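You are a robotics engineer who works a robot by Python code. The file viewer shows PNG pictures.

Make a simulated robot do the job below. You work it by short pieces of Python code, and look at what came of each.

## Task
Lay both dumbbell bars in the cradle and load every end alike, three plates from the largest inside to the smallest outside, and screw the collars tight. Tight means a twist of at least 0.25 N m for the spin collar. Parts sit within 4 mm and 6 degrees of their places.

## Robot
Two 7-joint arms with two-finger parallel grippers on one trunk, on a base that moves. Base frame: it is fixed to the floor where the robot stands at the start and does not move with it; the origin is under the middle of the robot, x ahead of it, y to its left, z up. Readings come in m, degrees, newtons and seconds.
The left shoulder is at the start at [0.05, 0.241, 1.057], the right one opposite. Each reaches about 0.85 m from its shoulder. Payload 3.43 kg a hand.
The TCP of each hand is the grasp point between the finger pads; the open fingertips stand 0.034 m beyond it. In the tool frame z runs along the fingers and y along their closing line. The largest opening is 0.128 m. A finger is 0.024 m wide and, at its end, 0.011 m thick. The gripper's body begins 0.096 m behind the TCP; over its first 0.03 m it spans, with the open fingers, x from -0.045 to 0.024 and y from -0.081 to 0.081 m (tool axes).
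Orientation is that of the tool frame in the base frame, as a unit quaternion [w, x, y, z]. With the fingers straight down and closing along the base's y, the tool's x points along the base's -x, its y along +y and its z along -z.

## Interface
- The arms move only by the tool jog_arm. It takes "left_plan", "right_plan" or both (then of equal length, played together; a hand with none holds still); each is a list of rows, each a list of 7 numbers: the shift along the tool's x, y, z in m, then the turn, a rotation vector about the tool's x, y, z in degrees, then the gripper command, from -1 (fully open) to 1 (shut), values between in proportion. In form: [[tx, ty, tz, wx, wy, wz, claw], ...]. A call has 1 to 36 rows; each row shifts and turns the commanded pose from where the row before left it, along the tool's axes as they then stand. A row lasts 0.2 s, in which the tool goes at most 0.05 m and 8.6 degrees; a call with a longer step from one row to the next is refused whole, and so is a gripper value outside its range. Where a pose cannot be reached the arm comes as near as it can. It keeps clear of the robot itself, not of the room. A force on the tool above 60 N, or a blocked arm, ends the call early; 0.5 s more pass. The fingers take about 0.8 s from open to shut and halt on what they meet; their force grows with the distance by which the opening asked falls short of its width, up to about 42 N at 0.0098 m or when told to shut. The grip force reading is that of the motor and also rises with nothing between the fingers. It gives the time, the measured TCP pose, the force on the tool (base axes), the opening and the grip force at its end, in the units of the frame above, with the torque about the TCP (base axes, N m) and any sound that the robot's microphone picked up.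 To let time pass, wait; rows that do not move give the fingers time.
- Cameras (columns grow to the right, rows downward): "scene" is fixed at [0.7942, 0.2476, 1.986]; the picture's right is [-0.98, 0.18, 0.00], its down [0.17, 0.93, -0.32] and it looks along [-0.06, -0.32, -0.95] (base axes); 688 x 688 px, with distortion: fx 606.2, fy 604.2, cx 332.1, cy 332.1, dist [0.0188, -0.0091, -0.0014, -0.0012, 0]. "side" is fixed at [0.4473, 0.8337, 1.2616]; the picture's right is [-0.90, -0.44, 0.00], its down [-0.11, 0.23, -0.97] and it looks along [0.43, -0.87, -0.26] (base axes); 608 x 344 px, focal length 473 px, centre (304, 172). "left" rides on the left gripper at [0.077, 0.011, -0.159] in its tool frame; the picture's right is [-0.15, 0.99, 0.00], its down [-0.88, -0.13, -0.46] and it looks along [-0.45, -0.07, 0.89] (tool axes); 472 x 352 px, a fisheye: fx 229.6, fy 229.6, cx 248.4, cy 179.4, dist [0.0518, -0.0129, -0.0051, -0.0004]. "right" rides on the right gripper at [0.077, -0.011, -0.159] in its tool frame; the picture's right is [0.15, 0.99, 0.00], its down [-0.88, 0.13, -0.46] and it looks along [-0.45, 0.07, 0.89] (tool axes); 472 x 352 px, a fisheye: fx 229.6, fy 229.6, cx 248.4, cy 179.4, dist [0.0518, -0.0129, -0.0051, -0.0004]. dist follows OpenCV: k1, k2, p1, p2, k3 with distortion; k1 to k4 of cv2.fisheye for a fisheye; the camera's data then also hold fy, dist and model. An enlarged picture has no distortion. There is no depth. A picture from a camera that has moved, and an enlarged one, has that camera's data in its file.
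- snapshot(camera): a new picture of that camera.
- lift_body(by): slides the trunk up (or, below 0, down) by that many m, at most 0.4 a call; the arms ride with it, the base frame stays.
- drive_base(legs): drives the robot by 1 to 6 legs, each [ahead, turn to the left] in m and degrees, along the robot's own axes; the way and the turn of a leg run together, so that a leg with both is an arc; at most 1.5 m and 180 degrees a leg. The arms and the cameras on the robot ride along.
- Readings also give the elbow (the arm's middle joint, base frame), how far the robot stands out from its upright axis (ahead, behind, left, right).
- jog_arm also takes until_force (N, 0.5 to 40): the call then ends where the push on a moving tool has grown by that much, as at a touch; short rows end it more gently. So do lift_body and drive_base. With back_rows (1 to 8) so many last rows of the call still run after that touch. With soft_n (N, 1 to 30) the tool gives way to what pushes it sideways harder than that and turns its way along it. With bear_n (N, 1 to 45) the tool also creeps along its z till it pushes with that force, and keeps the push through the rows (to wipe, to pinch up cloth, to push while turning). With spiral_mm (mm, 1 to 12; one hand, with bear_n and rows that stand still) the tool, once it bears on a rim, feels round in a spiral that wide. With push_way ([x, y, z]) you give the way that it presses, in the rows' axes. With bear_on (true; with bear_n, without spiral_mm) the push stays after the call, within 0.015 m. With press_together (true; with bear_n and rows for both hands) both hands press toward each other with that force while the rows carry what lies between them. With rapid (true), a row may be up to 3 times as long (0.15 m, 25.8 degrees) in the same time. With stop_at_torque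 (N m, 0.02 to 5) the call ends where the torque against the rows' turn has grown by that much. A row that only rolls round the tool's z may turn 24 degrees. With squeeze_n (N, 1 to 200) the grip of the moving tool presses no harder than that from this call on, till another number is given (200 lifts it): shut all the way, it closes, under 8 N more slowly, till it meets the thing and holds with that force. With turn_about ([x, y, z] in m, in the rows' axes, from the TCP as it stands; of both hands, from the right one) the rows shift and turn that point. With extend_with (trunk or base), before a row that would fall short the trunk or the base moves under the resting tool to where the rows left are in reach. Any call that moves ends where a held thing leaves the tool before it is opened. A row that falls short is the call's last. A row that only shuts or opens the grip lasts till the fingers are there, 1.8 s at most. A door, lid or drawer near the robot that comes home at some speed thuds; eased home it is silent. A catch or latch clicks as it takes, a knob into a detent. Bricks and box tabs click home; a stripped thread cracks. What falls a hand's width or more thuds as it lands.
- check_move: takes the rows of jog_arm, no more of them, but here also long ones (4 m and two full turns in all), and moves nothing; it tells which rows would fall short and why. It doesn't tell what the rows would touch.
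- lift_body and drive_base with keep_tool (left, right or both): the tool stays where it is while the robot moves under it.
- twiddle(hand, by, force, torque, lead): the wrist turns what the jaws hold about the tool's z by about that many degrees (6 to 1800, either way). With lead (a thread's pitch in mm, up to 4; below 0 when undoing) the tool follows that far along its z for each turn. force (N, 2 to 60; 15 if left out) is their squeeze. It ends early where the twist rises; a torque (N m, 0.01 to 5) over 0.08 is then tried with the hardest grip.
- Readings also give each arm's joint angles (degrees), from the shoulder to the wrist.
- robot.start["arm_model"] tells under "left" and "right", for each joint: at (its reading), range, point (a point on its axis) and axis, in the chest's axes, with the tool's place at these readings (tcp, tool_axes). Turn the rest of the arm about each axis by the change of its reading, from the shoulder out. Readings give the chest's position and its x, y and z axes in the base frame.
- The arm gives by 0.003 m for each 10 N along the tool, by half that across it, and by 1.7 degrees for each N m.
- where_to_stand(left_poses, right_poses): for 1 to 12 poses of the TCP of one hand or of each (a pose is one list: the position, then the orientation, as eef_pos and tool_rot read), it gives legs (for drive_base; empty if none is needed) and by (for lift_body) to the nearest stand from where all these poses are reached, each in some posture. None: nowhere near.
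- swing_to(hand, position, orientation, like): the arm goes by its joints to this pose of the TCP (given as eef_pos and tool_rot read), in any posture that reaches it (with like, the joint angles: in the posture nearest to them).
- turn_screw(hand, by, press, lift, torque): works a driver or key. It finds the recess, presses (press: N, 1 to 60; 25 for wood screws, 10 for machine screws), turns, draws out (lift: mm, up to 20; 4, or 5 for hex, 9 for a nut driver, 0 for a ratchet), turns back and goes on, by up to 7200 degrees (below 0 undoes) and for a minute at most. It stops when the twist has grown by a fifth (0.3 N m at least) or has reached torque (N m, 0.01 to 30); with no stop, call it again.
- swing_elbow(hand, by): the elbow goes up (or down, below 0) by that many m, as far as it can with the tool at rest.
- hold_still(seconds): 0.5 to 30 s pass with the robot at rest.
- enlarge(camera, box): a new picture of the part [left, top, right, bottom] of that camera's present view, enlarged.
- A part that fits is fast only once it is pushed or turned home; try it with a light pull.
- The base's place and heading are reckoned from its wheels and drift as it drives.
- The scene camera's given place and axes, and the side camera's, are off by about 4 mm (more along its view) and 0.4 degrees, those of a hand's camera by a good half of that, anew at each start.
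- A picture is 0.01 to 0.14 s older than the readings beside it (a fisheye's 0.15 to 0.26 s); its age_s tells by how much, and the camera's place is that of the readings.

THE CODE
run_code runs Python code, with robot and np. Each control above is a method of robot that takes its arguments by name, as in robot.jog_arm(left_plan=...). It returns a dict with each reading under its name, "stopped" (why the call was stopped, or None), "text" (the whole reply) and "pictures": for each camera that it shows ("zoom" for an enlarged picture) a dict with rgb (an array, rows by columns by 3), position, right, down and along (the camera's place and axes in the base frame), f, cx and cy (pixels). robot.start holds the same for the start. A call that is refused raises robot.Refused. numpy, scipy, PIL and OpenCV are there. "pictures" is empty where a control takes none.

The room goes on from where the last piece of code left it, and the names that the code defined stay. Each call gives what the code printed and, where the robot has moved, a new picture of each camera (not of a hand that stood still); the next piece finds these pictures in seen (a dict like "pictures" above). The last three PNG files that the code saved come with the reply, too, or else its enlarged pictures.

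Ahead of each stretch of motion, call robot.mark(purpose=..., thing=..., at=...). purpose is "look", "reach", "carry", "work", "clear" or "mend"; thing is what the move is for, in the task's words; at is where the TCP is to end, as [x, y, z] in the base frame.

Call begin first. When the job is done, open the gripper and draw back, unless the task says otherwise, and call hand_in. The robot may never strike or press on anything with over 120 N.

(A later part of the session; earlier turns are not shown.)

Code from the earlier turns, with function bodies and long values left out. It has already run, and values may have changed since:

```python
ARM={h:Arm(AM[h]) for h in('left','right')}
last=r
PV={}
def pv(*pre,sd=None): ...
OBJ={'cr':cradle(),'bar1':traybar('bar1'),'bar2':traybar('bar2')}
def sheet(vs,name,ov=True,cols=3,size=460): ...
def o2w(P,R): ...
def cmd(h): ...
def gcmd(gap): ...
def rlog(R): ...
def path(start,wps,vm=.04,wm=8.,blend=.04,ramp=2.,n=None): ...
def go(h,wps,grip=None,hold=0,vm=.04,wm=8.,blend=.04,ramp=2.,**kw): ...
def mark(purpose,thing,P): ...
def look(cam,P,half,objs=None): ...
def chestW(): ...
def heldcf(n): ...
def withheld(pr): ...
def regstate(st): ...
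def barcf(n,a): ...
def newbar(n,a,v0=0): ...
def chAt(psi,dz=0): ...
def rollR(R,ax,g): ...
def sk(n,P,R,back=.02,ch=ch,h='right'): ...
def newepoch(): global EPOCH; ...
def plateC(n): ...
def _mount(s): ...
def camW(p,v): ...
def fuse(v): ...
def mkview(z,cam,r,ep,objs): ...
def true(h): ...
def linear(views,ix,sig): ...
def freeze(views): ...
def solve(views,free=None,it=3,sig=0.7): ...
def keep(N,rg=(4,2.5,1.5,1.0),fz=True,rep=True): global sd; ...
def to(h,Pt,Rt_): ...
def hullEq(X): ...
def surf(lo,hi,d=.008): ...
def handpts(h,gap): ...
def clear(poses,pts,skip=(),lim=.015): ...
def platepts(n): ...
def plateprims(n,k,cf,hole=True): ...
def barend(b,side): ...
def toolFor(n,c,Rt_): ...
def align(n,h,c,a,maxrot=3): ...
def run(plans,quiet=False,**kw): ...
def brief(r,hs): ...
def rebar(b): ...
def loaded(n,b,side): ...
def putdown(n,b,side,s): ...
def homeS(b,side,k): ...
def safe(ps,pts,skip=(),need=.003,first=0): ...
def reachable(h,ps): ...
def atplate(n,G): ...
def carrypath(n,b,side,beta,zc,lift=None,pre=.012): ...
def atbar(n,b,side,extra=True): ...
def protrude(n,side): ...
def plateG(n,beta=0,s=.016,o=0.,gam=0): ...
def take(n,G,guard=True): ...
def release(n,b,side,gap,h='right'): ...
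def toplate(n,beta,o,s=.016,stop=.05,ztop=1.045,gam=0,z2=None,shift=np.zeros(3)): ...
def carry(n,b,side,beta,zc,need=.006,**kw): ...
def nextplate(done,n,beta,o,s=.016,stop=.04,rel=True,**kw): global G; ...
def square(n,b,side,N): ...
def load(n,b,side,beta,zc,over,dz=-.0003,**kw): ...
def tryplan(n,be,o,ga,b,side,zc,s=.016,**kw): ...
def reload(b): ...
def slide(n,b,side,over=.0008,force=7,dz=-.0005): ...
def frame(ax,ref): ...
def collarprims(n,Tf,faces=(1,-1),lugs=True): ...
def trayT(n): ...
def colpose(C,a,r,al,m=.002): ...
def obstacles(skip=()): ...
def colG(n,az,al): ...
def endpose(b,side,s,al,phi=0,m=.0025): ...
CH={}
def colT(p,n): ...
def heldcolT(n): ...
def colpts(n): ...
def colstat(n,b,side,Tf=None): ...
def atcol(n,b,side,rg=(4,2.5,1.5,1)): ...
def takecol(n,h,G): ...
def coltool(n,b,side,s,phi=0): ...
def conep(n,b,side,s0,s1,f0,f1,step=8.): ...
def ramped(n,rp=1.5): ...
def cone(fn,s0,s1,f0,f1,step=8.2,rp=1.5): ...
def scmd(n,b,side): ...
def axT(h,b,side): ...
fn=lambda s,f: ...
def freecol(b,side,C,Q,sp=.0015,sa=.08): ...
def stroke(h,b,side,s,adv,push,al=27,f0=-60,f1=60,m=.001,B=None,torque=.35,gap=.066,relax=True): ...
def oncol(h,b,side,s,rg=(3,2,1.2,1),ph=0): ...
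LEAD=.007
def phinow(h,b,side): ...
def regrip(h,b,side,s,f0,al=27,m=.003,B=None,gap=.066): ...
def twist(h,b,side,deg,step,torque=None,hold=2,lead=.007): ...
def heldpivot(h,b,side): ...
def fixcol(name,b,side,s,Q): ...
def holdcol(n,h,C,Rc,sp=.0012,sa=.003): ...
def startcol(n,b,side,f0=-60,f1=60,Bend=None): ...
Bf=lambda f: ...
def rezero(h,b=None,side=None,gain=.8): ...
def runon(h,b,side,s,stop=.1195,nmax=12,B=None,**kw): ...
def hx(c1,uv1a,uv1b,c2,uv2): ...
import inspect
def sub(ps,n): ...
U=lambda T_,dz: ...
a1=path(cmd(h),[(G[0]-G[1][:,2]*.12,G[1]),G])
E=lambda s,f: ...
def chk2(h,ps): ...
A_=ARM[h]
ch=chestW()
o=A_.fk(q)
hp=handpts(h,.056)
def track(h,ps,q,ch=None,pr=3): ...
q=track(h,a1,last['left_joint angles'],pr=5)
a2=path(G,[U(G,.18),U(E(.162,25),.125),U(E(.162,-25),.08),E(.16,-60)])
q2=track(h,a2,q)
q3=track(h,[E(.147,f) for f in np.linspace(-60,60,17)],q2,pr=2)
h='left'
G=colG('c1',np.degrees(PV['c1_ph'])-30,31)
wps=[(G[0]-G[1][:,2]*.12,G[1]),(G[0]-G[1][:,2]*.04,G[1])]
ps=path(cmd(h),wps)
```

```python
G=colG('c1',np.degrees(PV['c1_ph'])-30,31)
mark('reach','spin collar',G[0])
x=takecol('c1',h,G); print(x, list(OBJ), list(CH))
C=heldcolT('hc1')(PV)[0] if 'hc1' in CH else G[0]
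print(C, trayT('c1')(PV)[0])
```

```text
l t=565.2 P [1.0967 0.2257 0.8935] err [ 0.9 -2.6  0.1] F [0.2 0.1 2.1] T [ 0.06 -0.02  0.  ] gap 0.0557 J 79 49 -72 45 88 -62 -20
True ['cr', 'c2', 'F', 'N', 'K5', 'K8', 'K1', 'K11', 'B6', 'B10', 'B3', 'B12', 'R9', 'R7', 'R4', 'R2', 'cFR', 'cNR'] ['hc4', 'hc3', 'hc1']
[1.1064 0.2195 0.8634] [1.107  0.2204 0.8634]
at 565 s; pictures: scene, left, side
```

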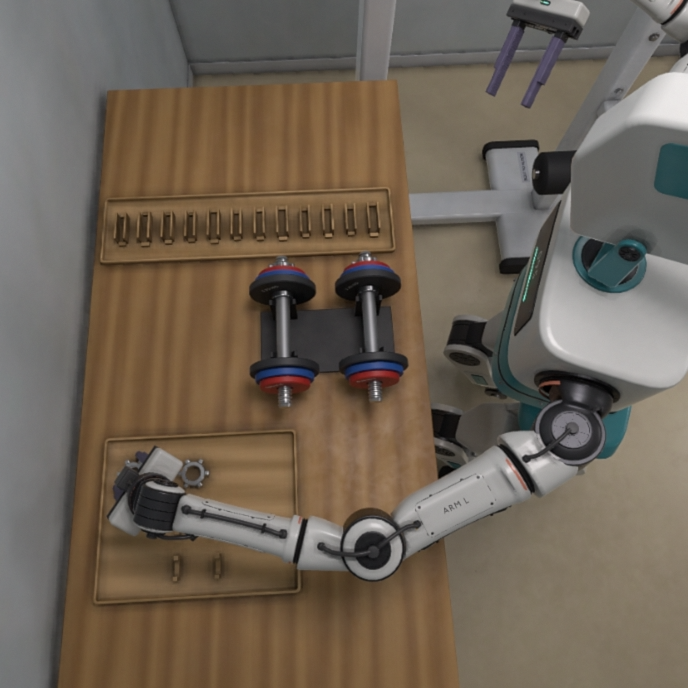

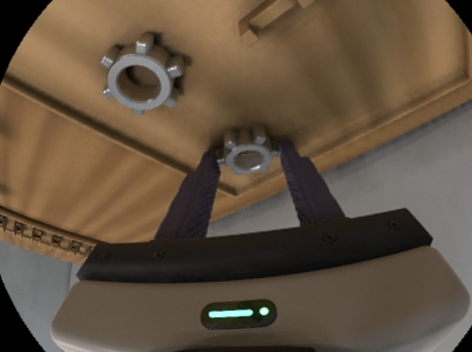

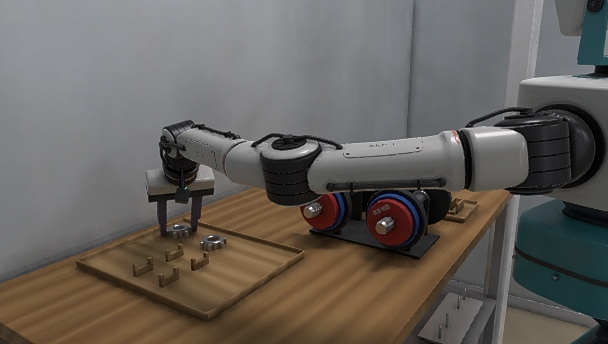

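```python
n='hc1'; b='F'; side=1
K=lambda s,f:coltool(n,b,side,s,f)
c0=cmd(h)
wps=[U(c0,.10),(K(.185,20)[0]+[.05,0,.085],K(.185,20)[1]),U(K(.172,-30),.03),K(.160,-60)]
ps=path(c0,wps); pts=np.r_[handpts(h,.056),colpts(n)]
q=track(h,ps,last['left_joint angles'],pr=4)
ok=safe(ps,pts,first=2) and reachable(h,ps); print(ok,len(ps))
```

```text
0 [ 80.  50. -72.  46.  88. -63. -18.] err 0.0000 elbow [0.7  0.36 1.1 ] wrist [0.99 0.29 1.11]
4 [ 91.  50. -71.  46.  90. -80.  -3.] err 0.0000 elbow [0.7  0.36 1.14] wrist [0.99 0.3  1.21]
8 [ 89.  56. -69.  52. 102. -87.  25.] err 0.0000 elbow [0.69 0.39 1.13] wrist [0.97 0.33 1.21]
12 [ 84.  67. -68.  65. 118. -84.  54.] err 0.0000 elbow [0.65 0.44 1.12] wrist [0.93 0.36 1.19]
16 [ 71.  81. -61.  83. 133. -72.  80.] err 0.0000 elbow [0.59 0.49 1.11] wrist [0.88 0.39 1.16]
20 [ 57.  84. -53.  88. 142. -71. 104.] err 0.0000 elbow [0.57 0.5  1.11] wrist [0.86 0.39 1.13]
24 [ 41.  70. -32.  77. 136. -91. 130.] err 0.0000 elbow [0.61 0.46 1.05] wrist [0.9  0.39 1.08]
28 [  48.   59.  -42.   58.  141. -104.  146.] err 0.0000 elbow [0.64 0.42 1.03] wrist [0.94 0.37 1.01]
29 [  49.   58.  -44.   56.  142. -105.  146.] err 0.0000 elbow [0.65 0.41 1.02] wrist [0.94 0.37 1.  ]
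rows 30 near {'F': (0.0061, 27)}
True 30
at 565 s; pictures: scene, side
```

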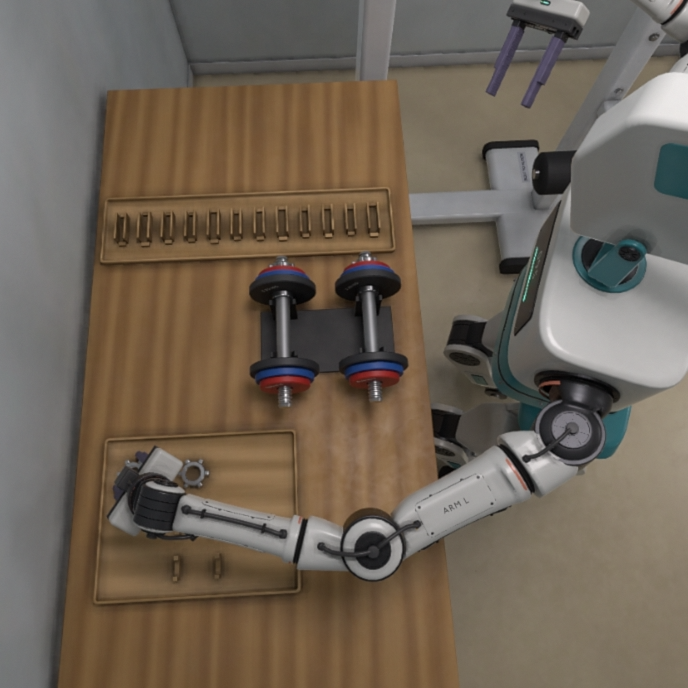

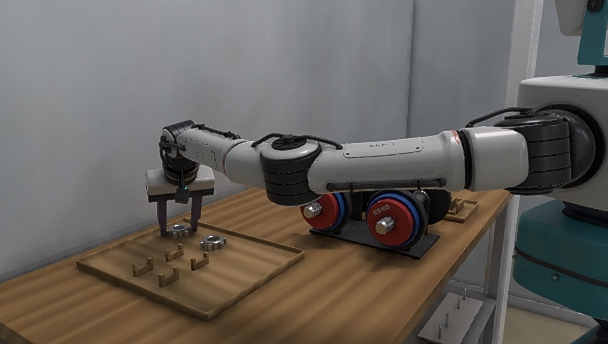

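```python
ob=obstacles(); print(type(ob), [k for k in ob] if isinstance(ob,dict) else len(ob)); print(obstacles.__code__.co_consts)
hp=handpts(h,.056); print(hp.min(0),hp.max(0))
for f in(-60,-45,-30,0,30,60):
    T_=K(.16,f); W=T_[0]+hp@T_[1].T; i=W[:,2].argmin(); m=(W[:,0]>.93)&(W[:,1]>.27)
    print(f,W[i].round(3),hp[i].round(3), W[m][:,2].min().round(3) if m.any() else None)
N=[look('scene',np.array([.99,.34,.87]),.1),look('side',np.array([.99,.34,.87]),.1)]
for v in N:
    im=v['rgb'].copy(); print({k:(np.shape(v[k]) if hasattr(v[k],'shape') else type(v[k])) for k in v}); break
sheet(N,'o1')
```

```text
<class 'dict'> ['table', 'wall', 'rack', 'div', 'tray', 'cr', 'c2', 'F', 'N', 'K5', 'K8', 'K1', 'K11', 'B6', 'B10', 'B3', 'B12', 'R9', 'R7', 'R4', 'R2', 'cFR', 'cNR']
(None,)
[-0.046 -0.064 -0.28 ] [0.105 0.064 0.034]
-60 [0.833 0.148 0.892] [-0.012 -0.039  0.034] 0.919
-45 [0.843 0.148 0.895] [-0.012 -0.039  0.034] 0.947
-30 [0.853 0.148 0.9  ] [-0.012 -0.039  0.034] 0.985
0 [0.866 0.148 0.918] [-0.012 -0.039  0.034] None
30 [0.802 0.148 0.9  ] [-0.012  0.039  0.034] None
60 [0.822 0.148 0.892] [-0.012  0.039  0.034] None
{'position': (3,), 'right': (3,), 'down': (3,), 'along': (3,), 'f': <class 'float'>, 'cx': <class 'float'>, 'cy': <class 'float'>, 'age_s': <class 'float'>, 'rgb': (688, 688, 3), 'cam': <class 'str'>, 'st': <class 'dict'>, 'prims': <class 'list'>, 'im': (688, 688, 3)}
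at 565 s; pictures: o1.png
```

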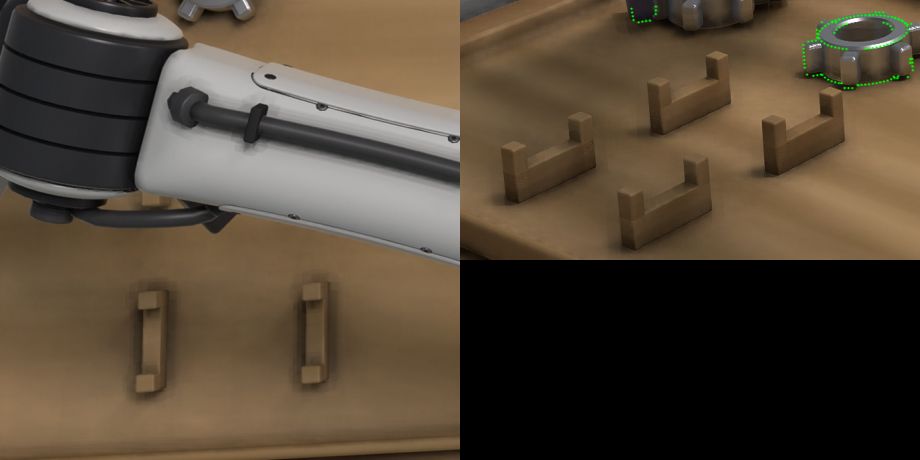

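```python
mark('carry','spin collar',K(.147,-60)[0])
r=go(h,wps,hold=2)
print(o2w(r['left_elbow'],np.eye(3))[0])
reload(b); N=atcol(n,b,side); sheet(N,'o1',cols=2,size=600)
```

```text
l t=571.7 P [0.8384 0.1703 0.9391] err [ 1.1 -0.8 -0.7] F [ 0.9  0.  -1.8] T [ 0.03 -0.04  0.  ] gap 0.0557 J 66 63 -76 56 157 -100 138
[0.6534 0.4214 1.0633]
collar s 0.1609 off [ 2.2  0.  -0.7] tilt [ 0.3  0.  -0.3] bar v 0.0010
hold [ 5.1 -0.  31.3] true-cmd [ 1.4  0.  -0.1]
at 572 s; pictures: scene, left, side, o1.png
```

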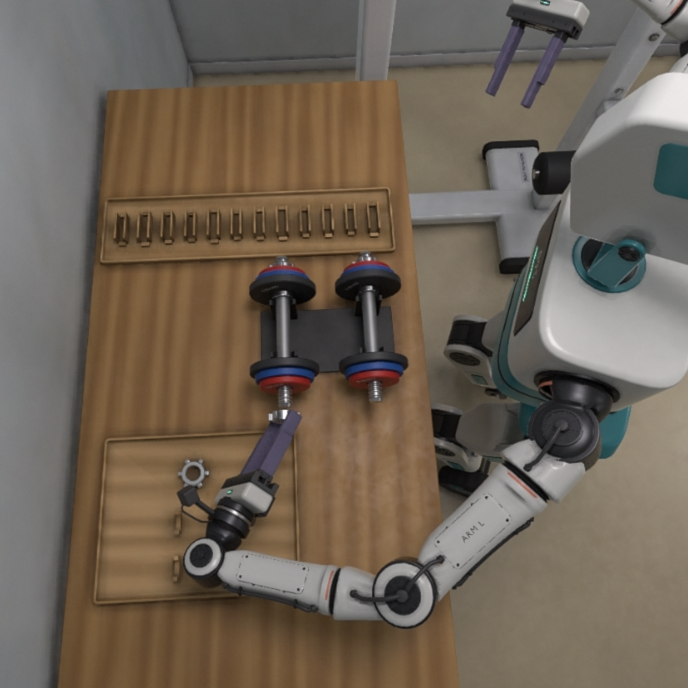

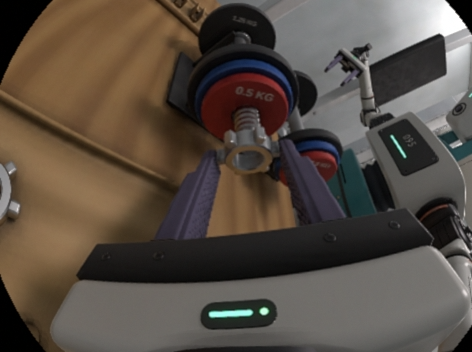

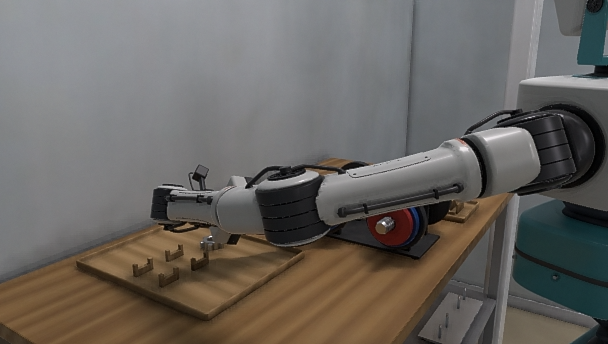

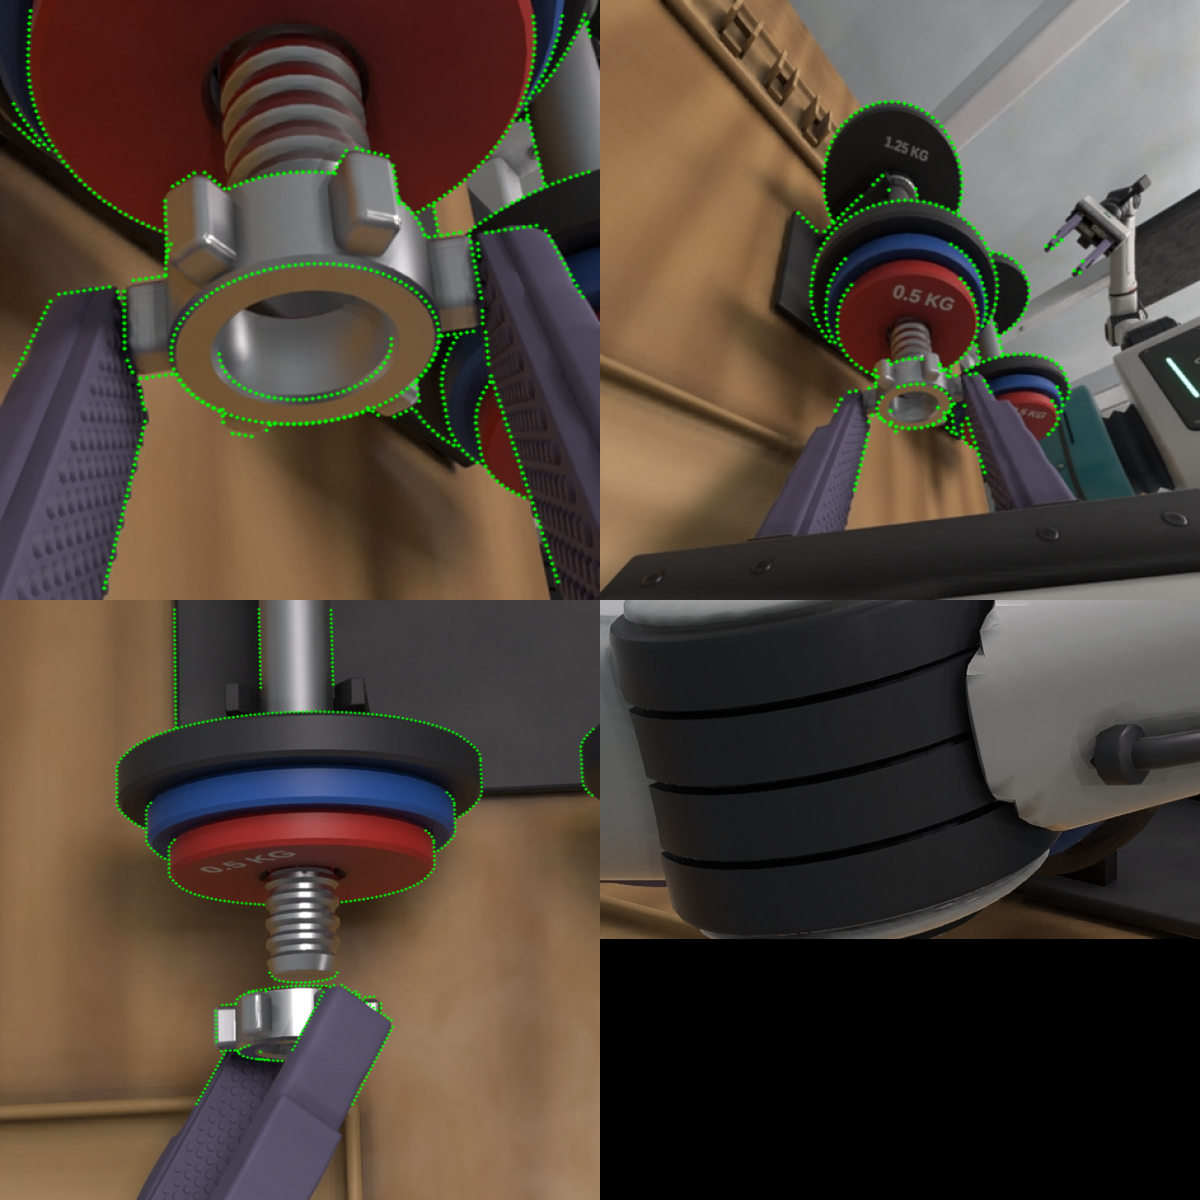

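```python
_keep0=keep; NOSIDE=True
def keep(N,*a,**k): return _keep0([v for v in N if not (NOSIDE and v['cam']=='side')],*a,**k)
print([(v['cam'],len(v.get('pts',[])) if 'pts' in v else list(v)[-3:]) for v in N])
mark('work','spin collar',K(.1444,60)[0])
s,N=startcol(n,b,side); print(s, last['left_joint angles'], o2w(last['left_elbow'],np.eye(3))[0]); sheet(N,'o1',cols=2,size=600)
```

```text
[('left', ['prims', 'im', 'S']), ('left', ['prims', 'im', 'S']), ('scene', ['prims', 'im', 'S']), ('side', ['prims', 'im', 'S'])]
l t=573.8 P [0.8369 0.1577 0.9397] err [ 0.9  0.  -0.9] F [-0.4  2.2 -0.3] T [ 0.03 -0.01  0.03] gap 0.0557 J 66 62 -75 58 157 -98 139
   >> stopped in row 8 (left hand): the force on the tool changed by as much as was asked; the commanded pose now lies on the row's line, as far along as the tool got
collar s 0.1473 off [-0.3 -0.  -0.1] tilt [ 0.3  0.  -0. ] bar v 0.0010
hold [ 5.  -0.  31.4] true-cmd [ 1.3  0.2 -0.2]
l t=577.7 P [0.8178 0.1549 0.9402] err [ 2.7  0.9 -0.6] F [1.2 2.9 0. ] T [0.07 0.06 0.2 ] gap 0.0557 J 109 104 -131 120 165 -20 20
(2.9, 0.067)
collar s 0.1448 off [ 0.7  0.  -0.1] tilt [-0.2 -0.   0.2] bar v 0.0011
hold [ 5.  -0.  31.4] true-cmd [ 1.9  1.2 -0.1]
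0.14481081836983117 [109.1, 104.2, -130.9, 120.2, 164.9, -19.5, 19.8] [0.4814 0.5329 1.0937]
at 578 s; pictures: scene, left, side, o1.png
```

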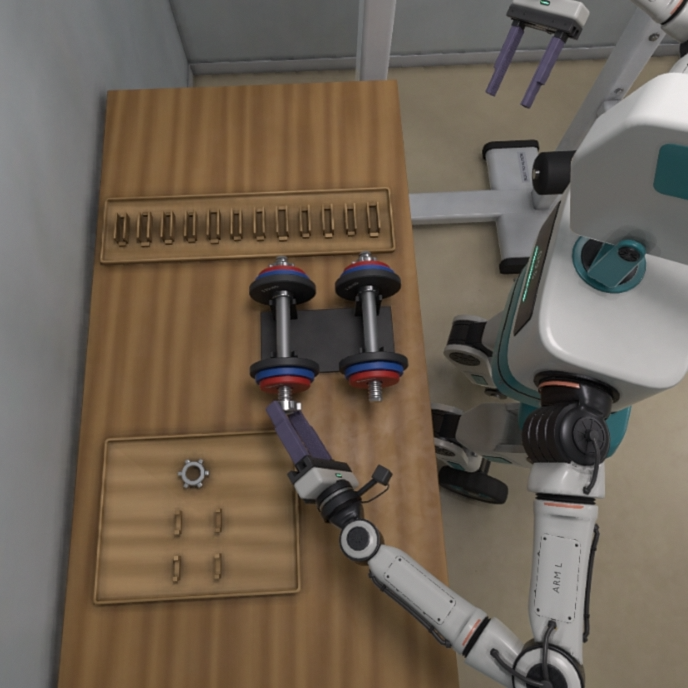

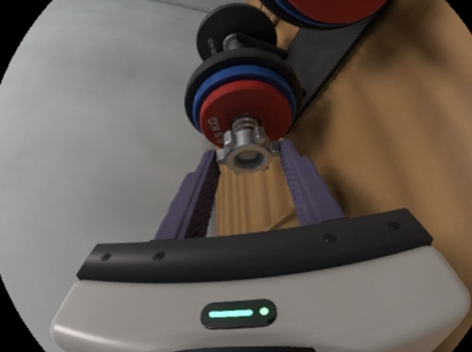

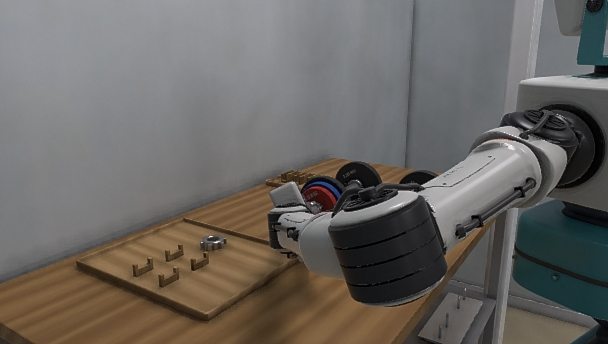

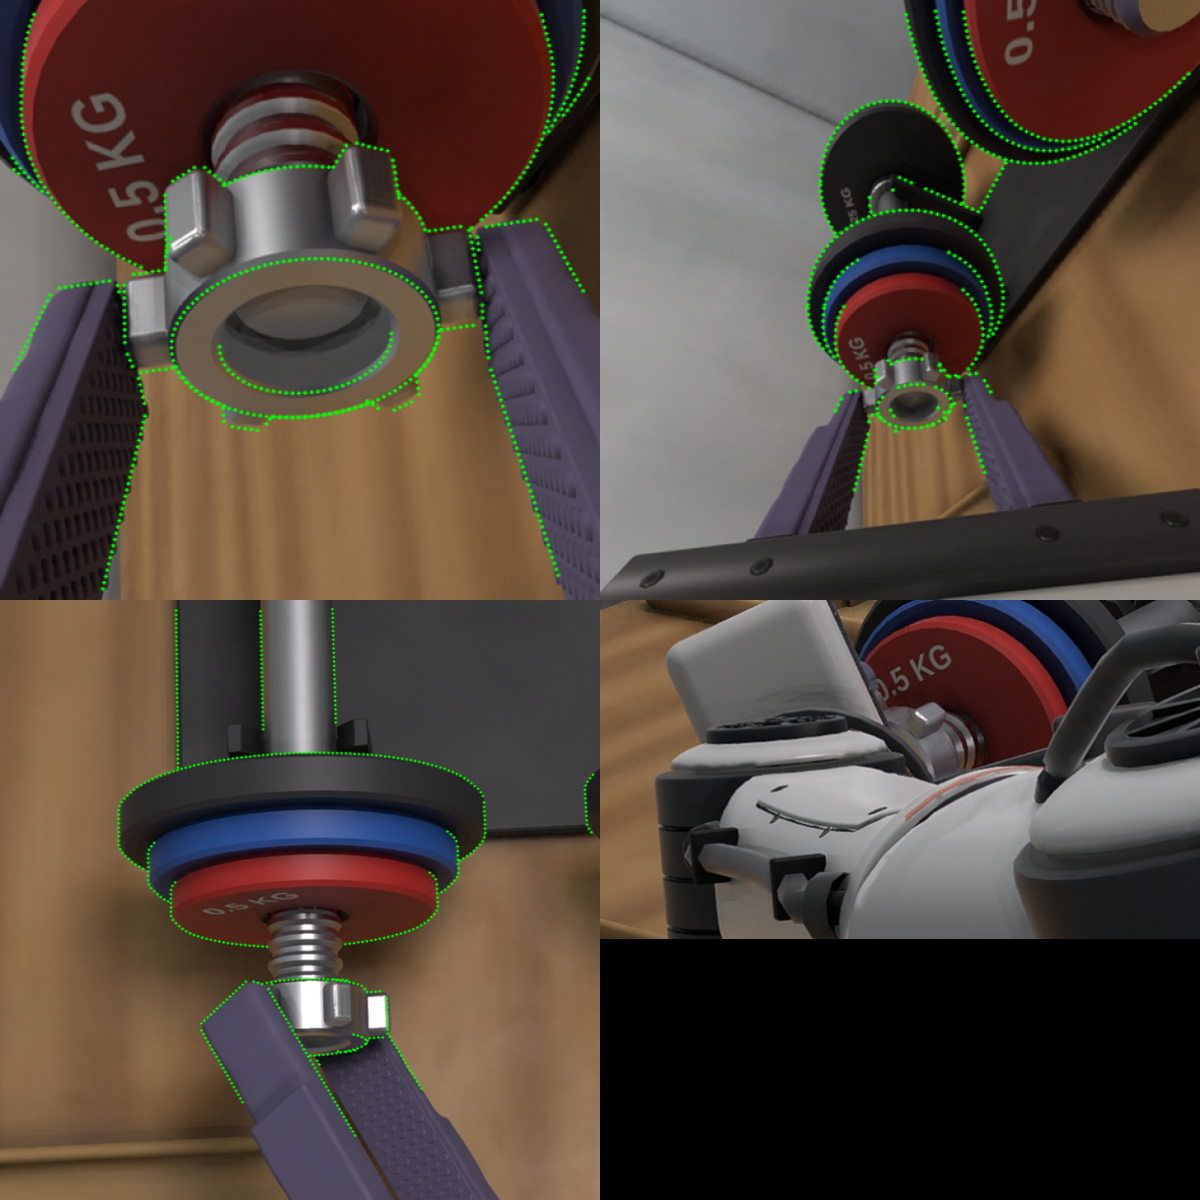

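```python
hp2=np.r_[handpts(h,.066),[[x,y,z] for x in(-.045,.024) for y in(-.081,.081) for z in(-.096,-.126)]]
for s_ in(.145,.119):
    T_=endpose(b,side,s_,27,-60,.001); W=T_[0]+hp2@T_[1].T; print(W[-8:].round(3)[np.argsort(W[-8:,2])[:3]], W[:,2].min().round(3))
print(clear([endpose(b,side,s_,27,f,.001) for s_ in(.145,.125) for f in np.linspace(-60,60,9)],hp2,lim=.02))
s,N,Tf=runon(h,b,side,s,stop=.1187,nmax=1,torque=.25); print(last['left_joint angles'],o2w(last['left_elbow'],np.eye(3))[0]); sheet(N,'o1')
```

```text
[[0.88  0.26  0.872]
 [0.892 0.287 0.879]
 [0.933 0.229 0.902]] 0.872
[[0.88  0.234 0.872]
 [0.892 0.261 0.879]
 [0.933 0.203 0.902]] 0.872
{'tray': (0.0152, 0), 'B6': (0.019, 11), 'R4': (0.0071, 16)}
t 587 collar s 0.1424 lug 0 tilt -1.1 -1.2 bar v 0.0010 axial,twist (-0.6, 0.043) F [ 3.2 -0.6 -3. ] gap 0.0557 true-cmd [ 0.8  0.1 -0.2] 
[120.9, 104.3, -141.4, 116.3, 165.1, -26.1, 19.2] [0.4882 0.528  1.0791]
at 587 s; pictures: scene, left, side, o1.png
```

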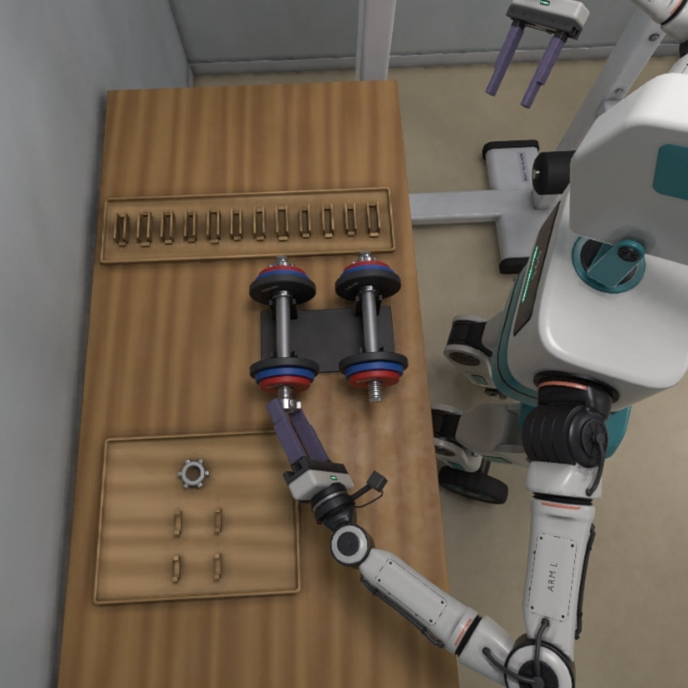

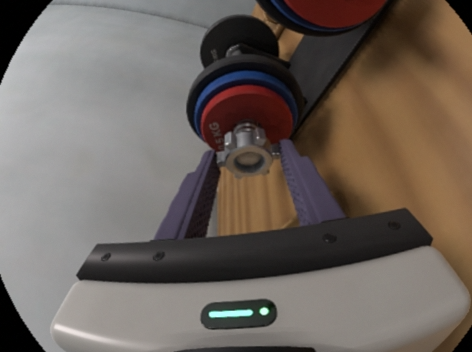

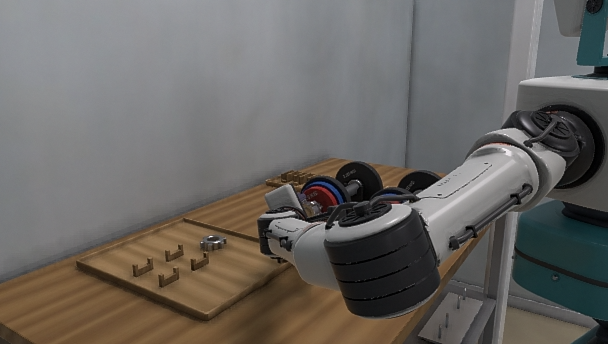

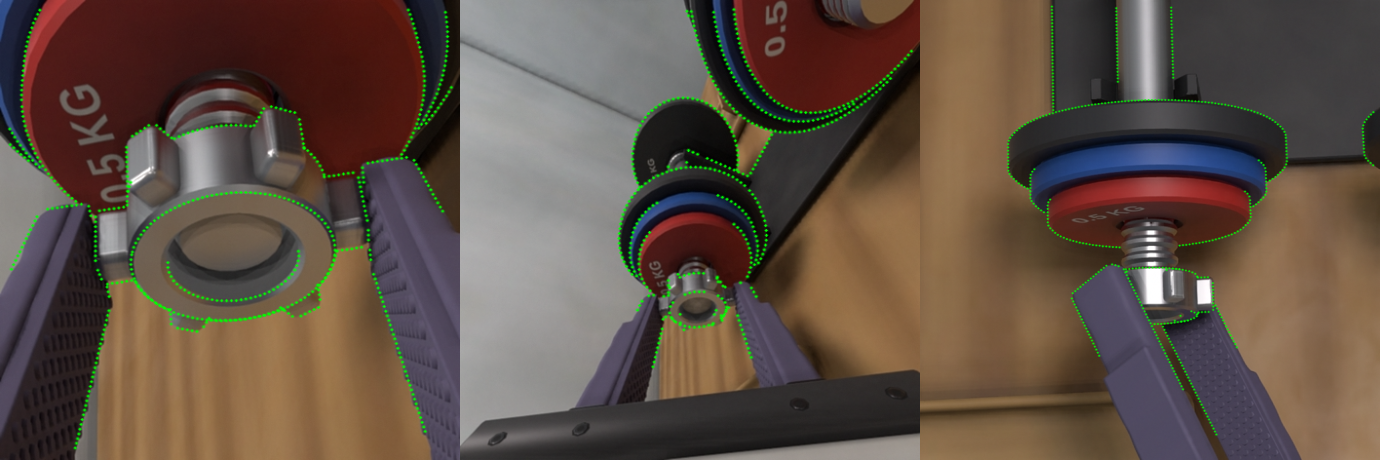

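```python
def strokeok(h,b,side,s,al=27,f0=-60,f1=60):
    ps=[endpose(b,side,s,al,f,.001) for f in np.linspace(f1,f0,16)[1:]]+[endpose(b,side,s-.0024,al,f,.001) for f in np.linspace(f0,f1,17)[1:]]
    return reachable(h,ps)
def runon2(h,b,side,s,nmax,stop=.1187,**kw):
    N=Tf=None
    for i in range(nmax):
        if s-LEAD/3<stop or not strokeok(h,b,side,s,kw.get('al',27)): break
        s1=s; s,N,Tf=runon(h,b,side,s,stop=stop,nmax=1,**kw); print('    J',np.round(last[h+'_joint angles']),o2w(last[h+'_elbow'],np.eye(3))[0].round(2))
        if last['stopped'] or abs(s1-s-LEAD/3)>.0012 or np.linalg.norm(last[h+'_ft_force'])>12 or last[h+'_finger_gap']<.049: break
    return s,N,Tf
s,N,Tf=runon2(h,b,side,s,4,torque=.25)
if N: sheet(N,'o1')
```

```text
t 596 collar s 0.1399 lug 0 tilt -1.0 -1.3 bar v 0.0010 axial,twist (-0.2, 0.006) F [ 3.3 -0.2 -3.6] gap 0.0557 true-cmd [ 0.3 -1.1  0. ] 
    J [ 121.  104. -141.  117.  165.  -25.   19.] [0.49 0.52 1.08]
t 606 collar s 0.1374 lug 0 tilt -0.8 -1.2 bar v 0.0010 axial,twist (-1.1, 0.033) F [ 1.6 -1.1 -3.2] gap 0.0557 true-cmd [-0.  -0.2  0.2] 
    J [ 122.  104. -142.  117.  165.  -25.   20.] [0.49 0.52 1.08]
t 615 collar s 0.1352 lug 0 tilt -0.9 -1.2 bar v 0.0010 axial,twist (1.0, -0.01) F [-0.5  1.  -3.3] gap 0.0557 true-cmd [-0.1 -0.3  0.4] 
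    J [ 122.  103. -143.  117.  165.  -25.   20.] [0.5  0.53 1.08]
t 624 collar s 0.1329 lug 0 tilt -1.1 -0.9 bar v 0.0010 axial,twist (-0.1, -0.018) F [-1.1 -0.1  2.2] gap 0.0557 true-cmd [-0.4  0.4  0.4] 
    J [ 123.  103. -144.  117.  165.  -25.   20.] [0.49 0.53 1.08]
at 624 s; pictures: scene, left, side, o1.png
```

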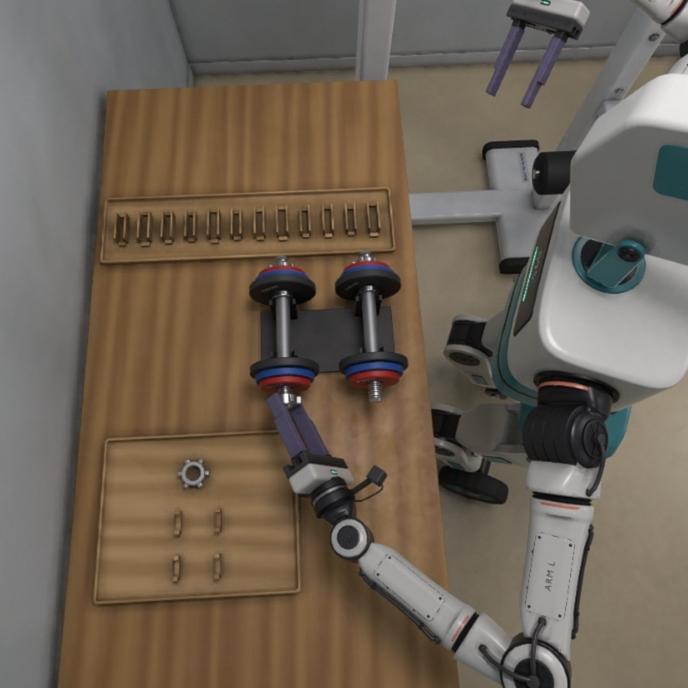

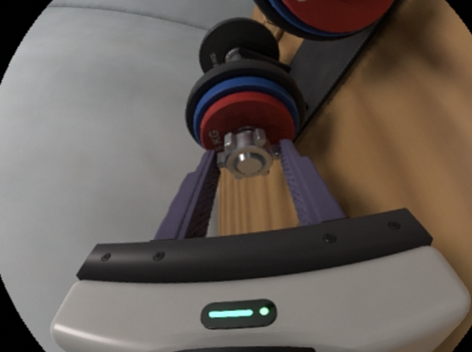

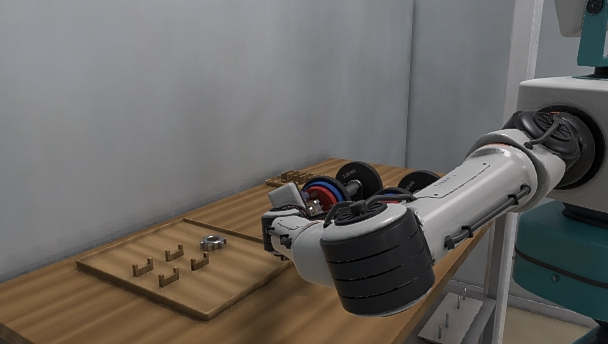

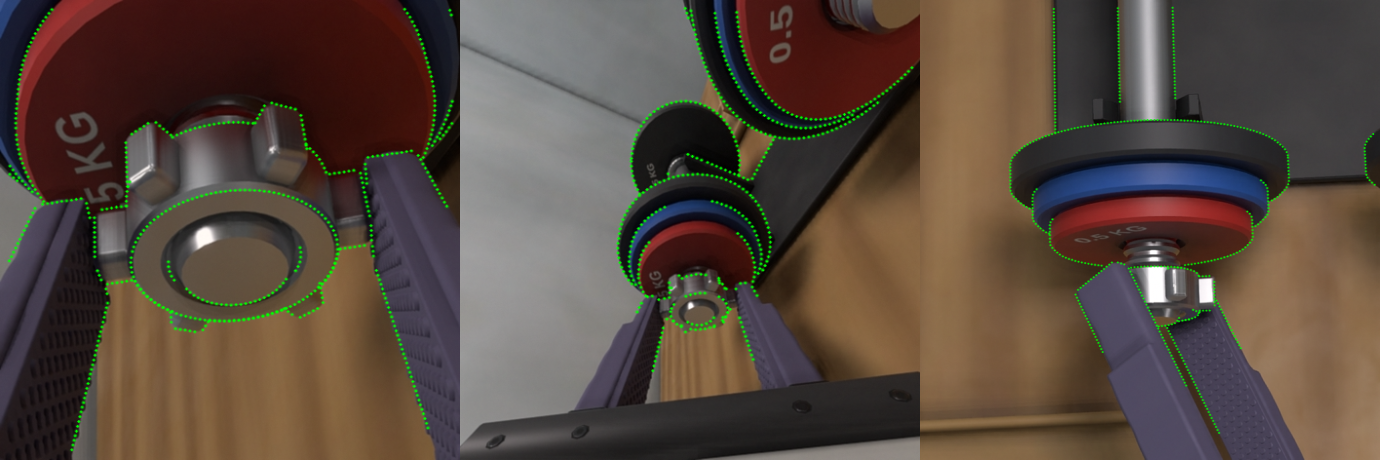

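```python
s,N,Tf=runon2(h,b,side,s,6,torque=.25); print(s)
if N: sheet(N,'o1')
```

```text
t 633 collar s 0.1307 lug -0 tilt -1.2 -1.2 bar v 0.0010 axial,twist (3.0, 0.005) F [-0.5  3.  -1.3] gap 0.0557 true-cmd [-0.3  0.2  0.4] 
    J [ 123.  103. -144.  117.  165.  -24.   20.] [0.49 0.53 1.08]
t 642 collar s 0.1283 lug 0 tilt -1.3 -1.3 bar v 0.0010 axial,twist (2.1, 0.004) F [-0.8  2.1 -1.8] gap 0.0557 true-cmd [-0.2  1.   0.3] 
    J [ 124.  103. -145.  118.  165.  -24.   20.] [0.5  0.52 1.08]
t 652 collar s 0.1261 lug 0 tilt -1.4 -1.4 bar v 0.0009 axial,twist (-0.0, -0.022) F [-1.1 -0.  -2.2] gap 0.0557 true-cmd [-0.6  0.5  0.4] 
    J [ 125.  103. -146.  117.  165.  -24.   20.] [0.5  0.52 1.08]
t 661 collar s 0.1236 lug 1 tilt -1.1 -0.9 bar v 0.0009 axial,twist (-0.2, 0.028) F [ 2.2 -0.2 -4. ] gap 0.0557 true-cmd [-0.3  0.1  0.1] 
    J [ 125.  103. -146.  118.  166.  -23.   19.] [0.5  0.52 1.08]
t 671 collar s 0.1215 lug 1 tilt -1.5 -0.9 bar v 0.0009 axial,twist (-0.6, 0.033) F [ 3.1 -0.6 -2.3] gap 0.0557 true-cmd [-0.4 -0.4  0.4] 
    J [ 124.  102. -145.  118.  165.  -22.   20.] [0.5  0.53 1.08]
t 681 collar s 0.1192 lug 1 tilt -1.5 -0.9 bar v 0.0009 axial,twist (-0.2, 0.004) F [-1.2 -0.2  1.7] gap 0.0557 true-cmd [-0.  -0.3  0.3] 
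    J [-19.  48.  23. 118. 108. -48.  63.] [0.46 0.46 0.93]
0.11923143609389418
at 681 s; pictures: scene, left, side, o1.png
```

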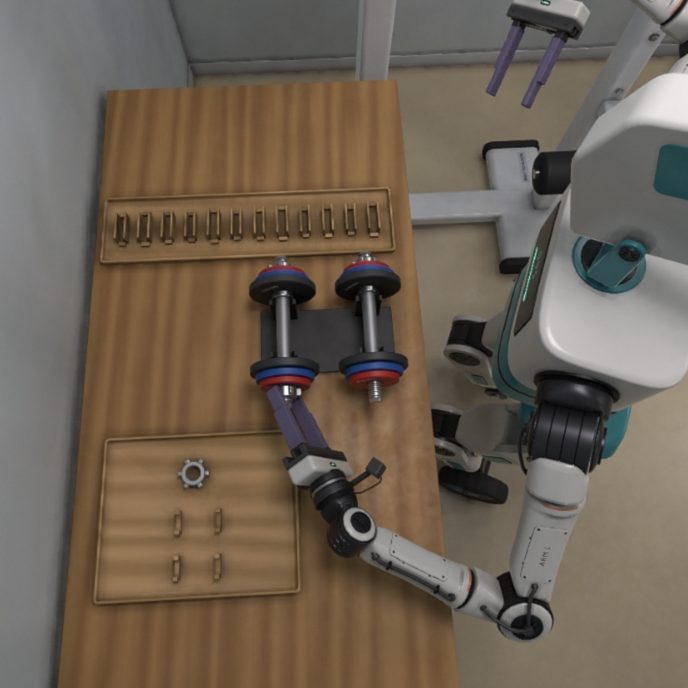

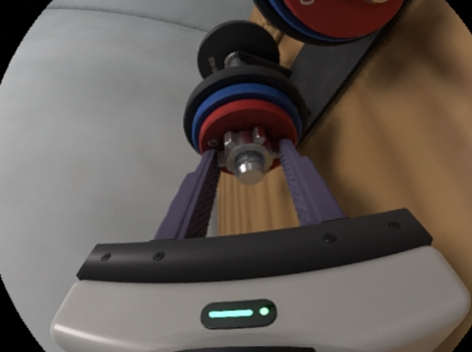

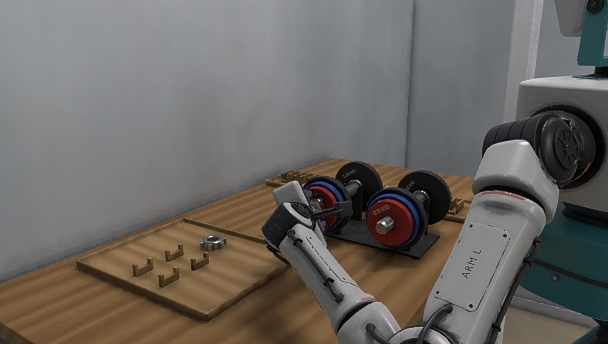

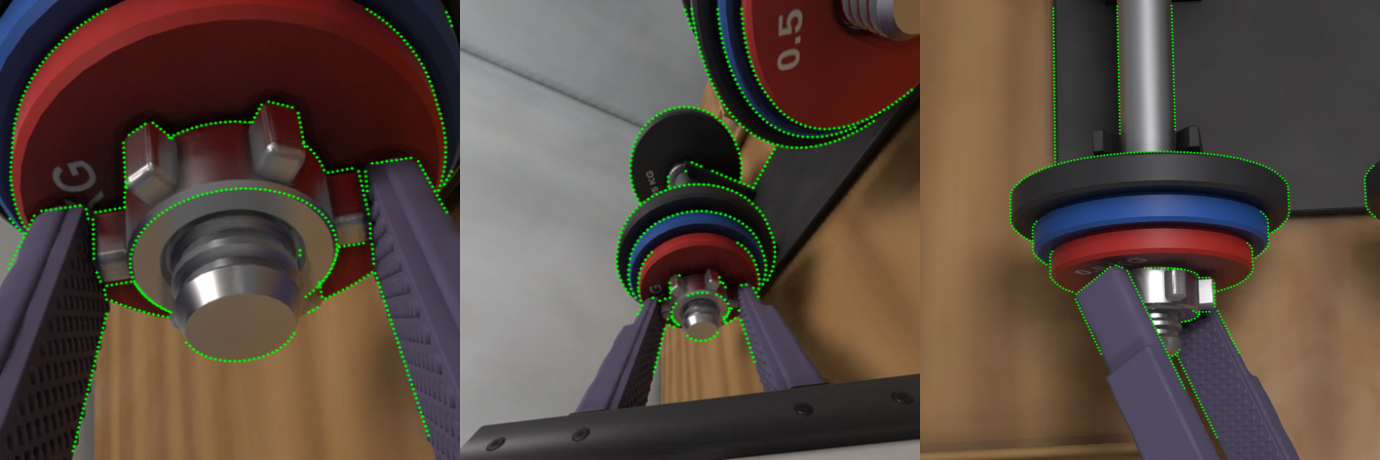

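```python
rezero(h); r=regrip(h,b,side,s,-60); print(last[h+'_finger_gap'],axT(h,b,side),np.round(last[h+'_joint angles']))
twist(h,b,side,45,3.0,torque=.3)
s2,N,Tf=oncol(h,b,side,.1186,rg=(2.5,1.5,1)); sheet(N,'o1')
```

```text
0.0557 (0.6, -0.019) [ 40.  54. -28.  64. 136. -98. 154.]
t 688 phi -50.3 axial,twist (-0.2, 0.105) F [ 2.7 -0.1  1.3] gap 0.0557 stopped in row 5 (left hand): the torque grew by the amount asked; the commanded pose is now the measured one []
t 688 collar s 0.1188 lug 0 tilt 0.2 -0.5 bar v 0.0009 axial,twist (-0.2, 0.104) F [ 2.7 -0.1  1.3] gap 0.0557 true-cmd [ 0.9  0.1 -0.6] stopped in row 5 (left hand): the torque grew by the amount asked; the commanded pose is now the measured one
at 688 s; pictures: scene, left, side, o1.png
```

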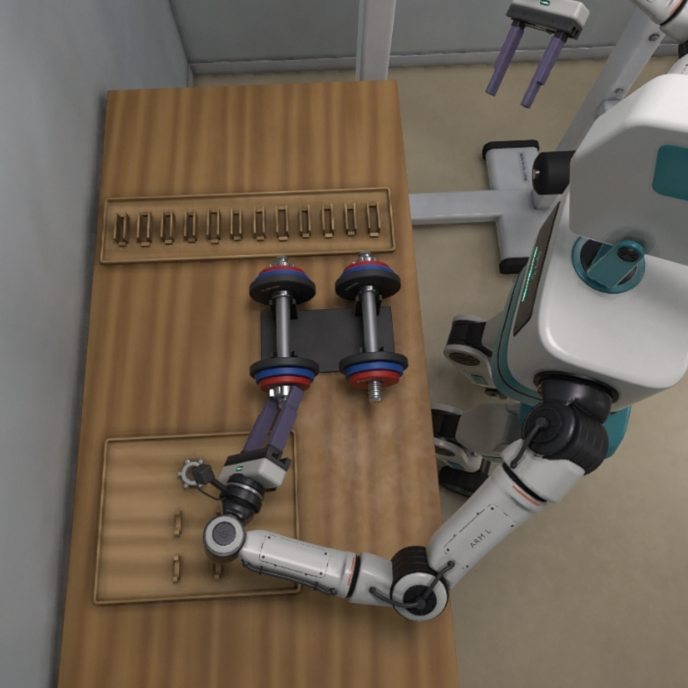

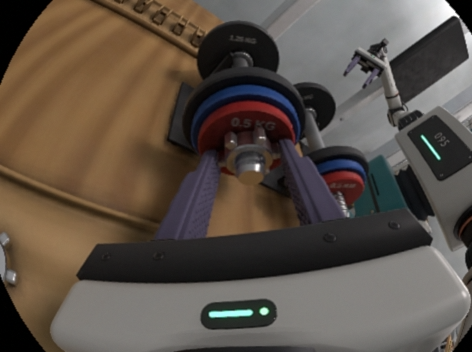

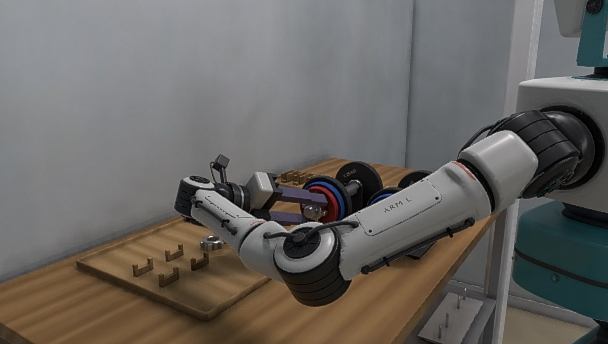

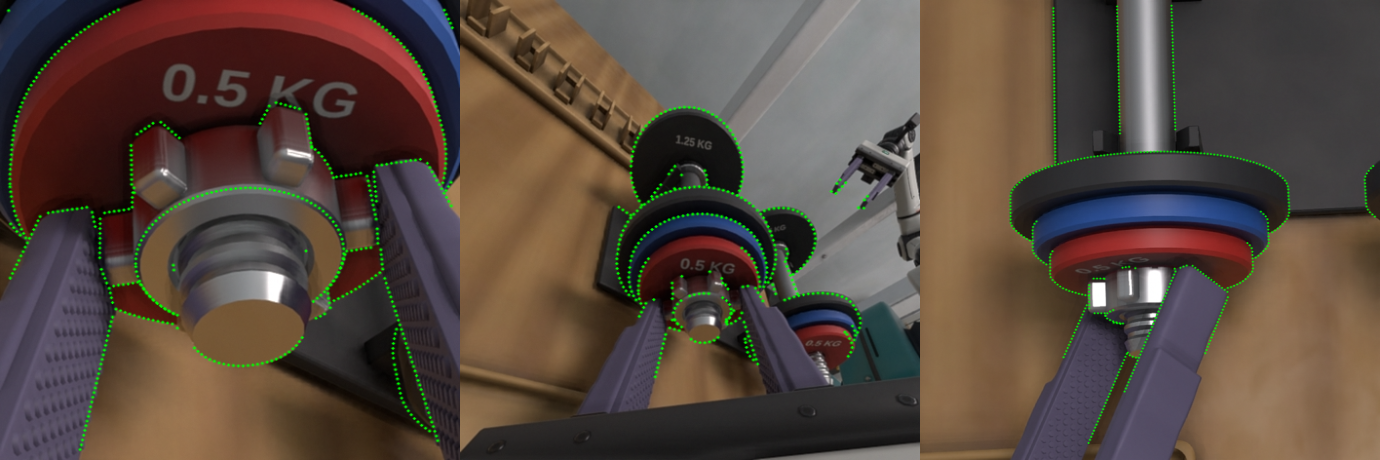

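```python
twist(h,b,side,24,2.0,torque=1.2)
twist(h,b,side,3,.6,lead=0,hold=3)
s2,N,Tf=oncol(h,b,side,.1186,rg=(2.5,1.5,1)); sheet(N,'o1')
```

```text
t 691 phi -26.3 axial,twist (2.5, 0.419) F [ 2.4  2.5 -0.6] gap 0.0557  []
t 692 phi -23.3 axial,twist (3.1, 0.282) F [0.6 3.1 2.4] gap 0.0557  []
t 692 collar s 0.1191 lug 1 tilt -1.9 0.2 bar v 0.0009 axial,twist (3.1, 0.282) F [0.6 3.1 2.4] gap 0.0557 true-cmd [ 0.7  0.5 -0.1]
at 692 s; pictures: scene, left, side, o1.png
```

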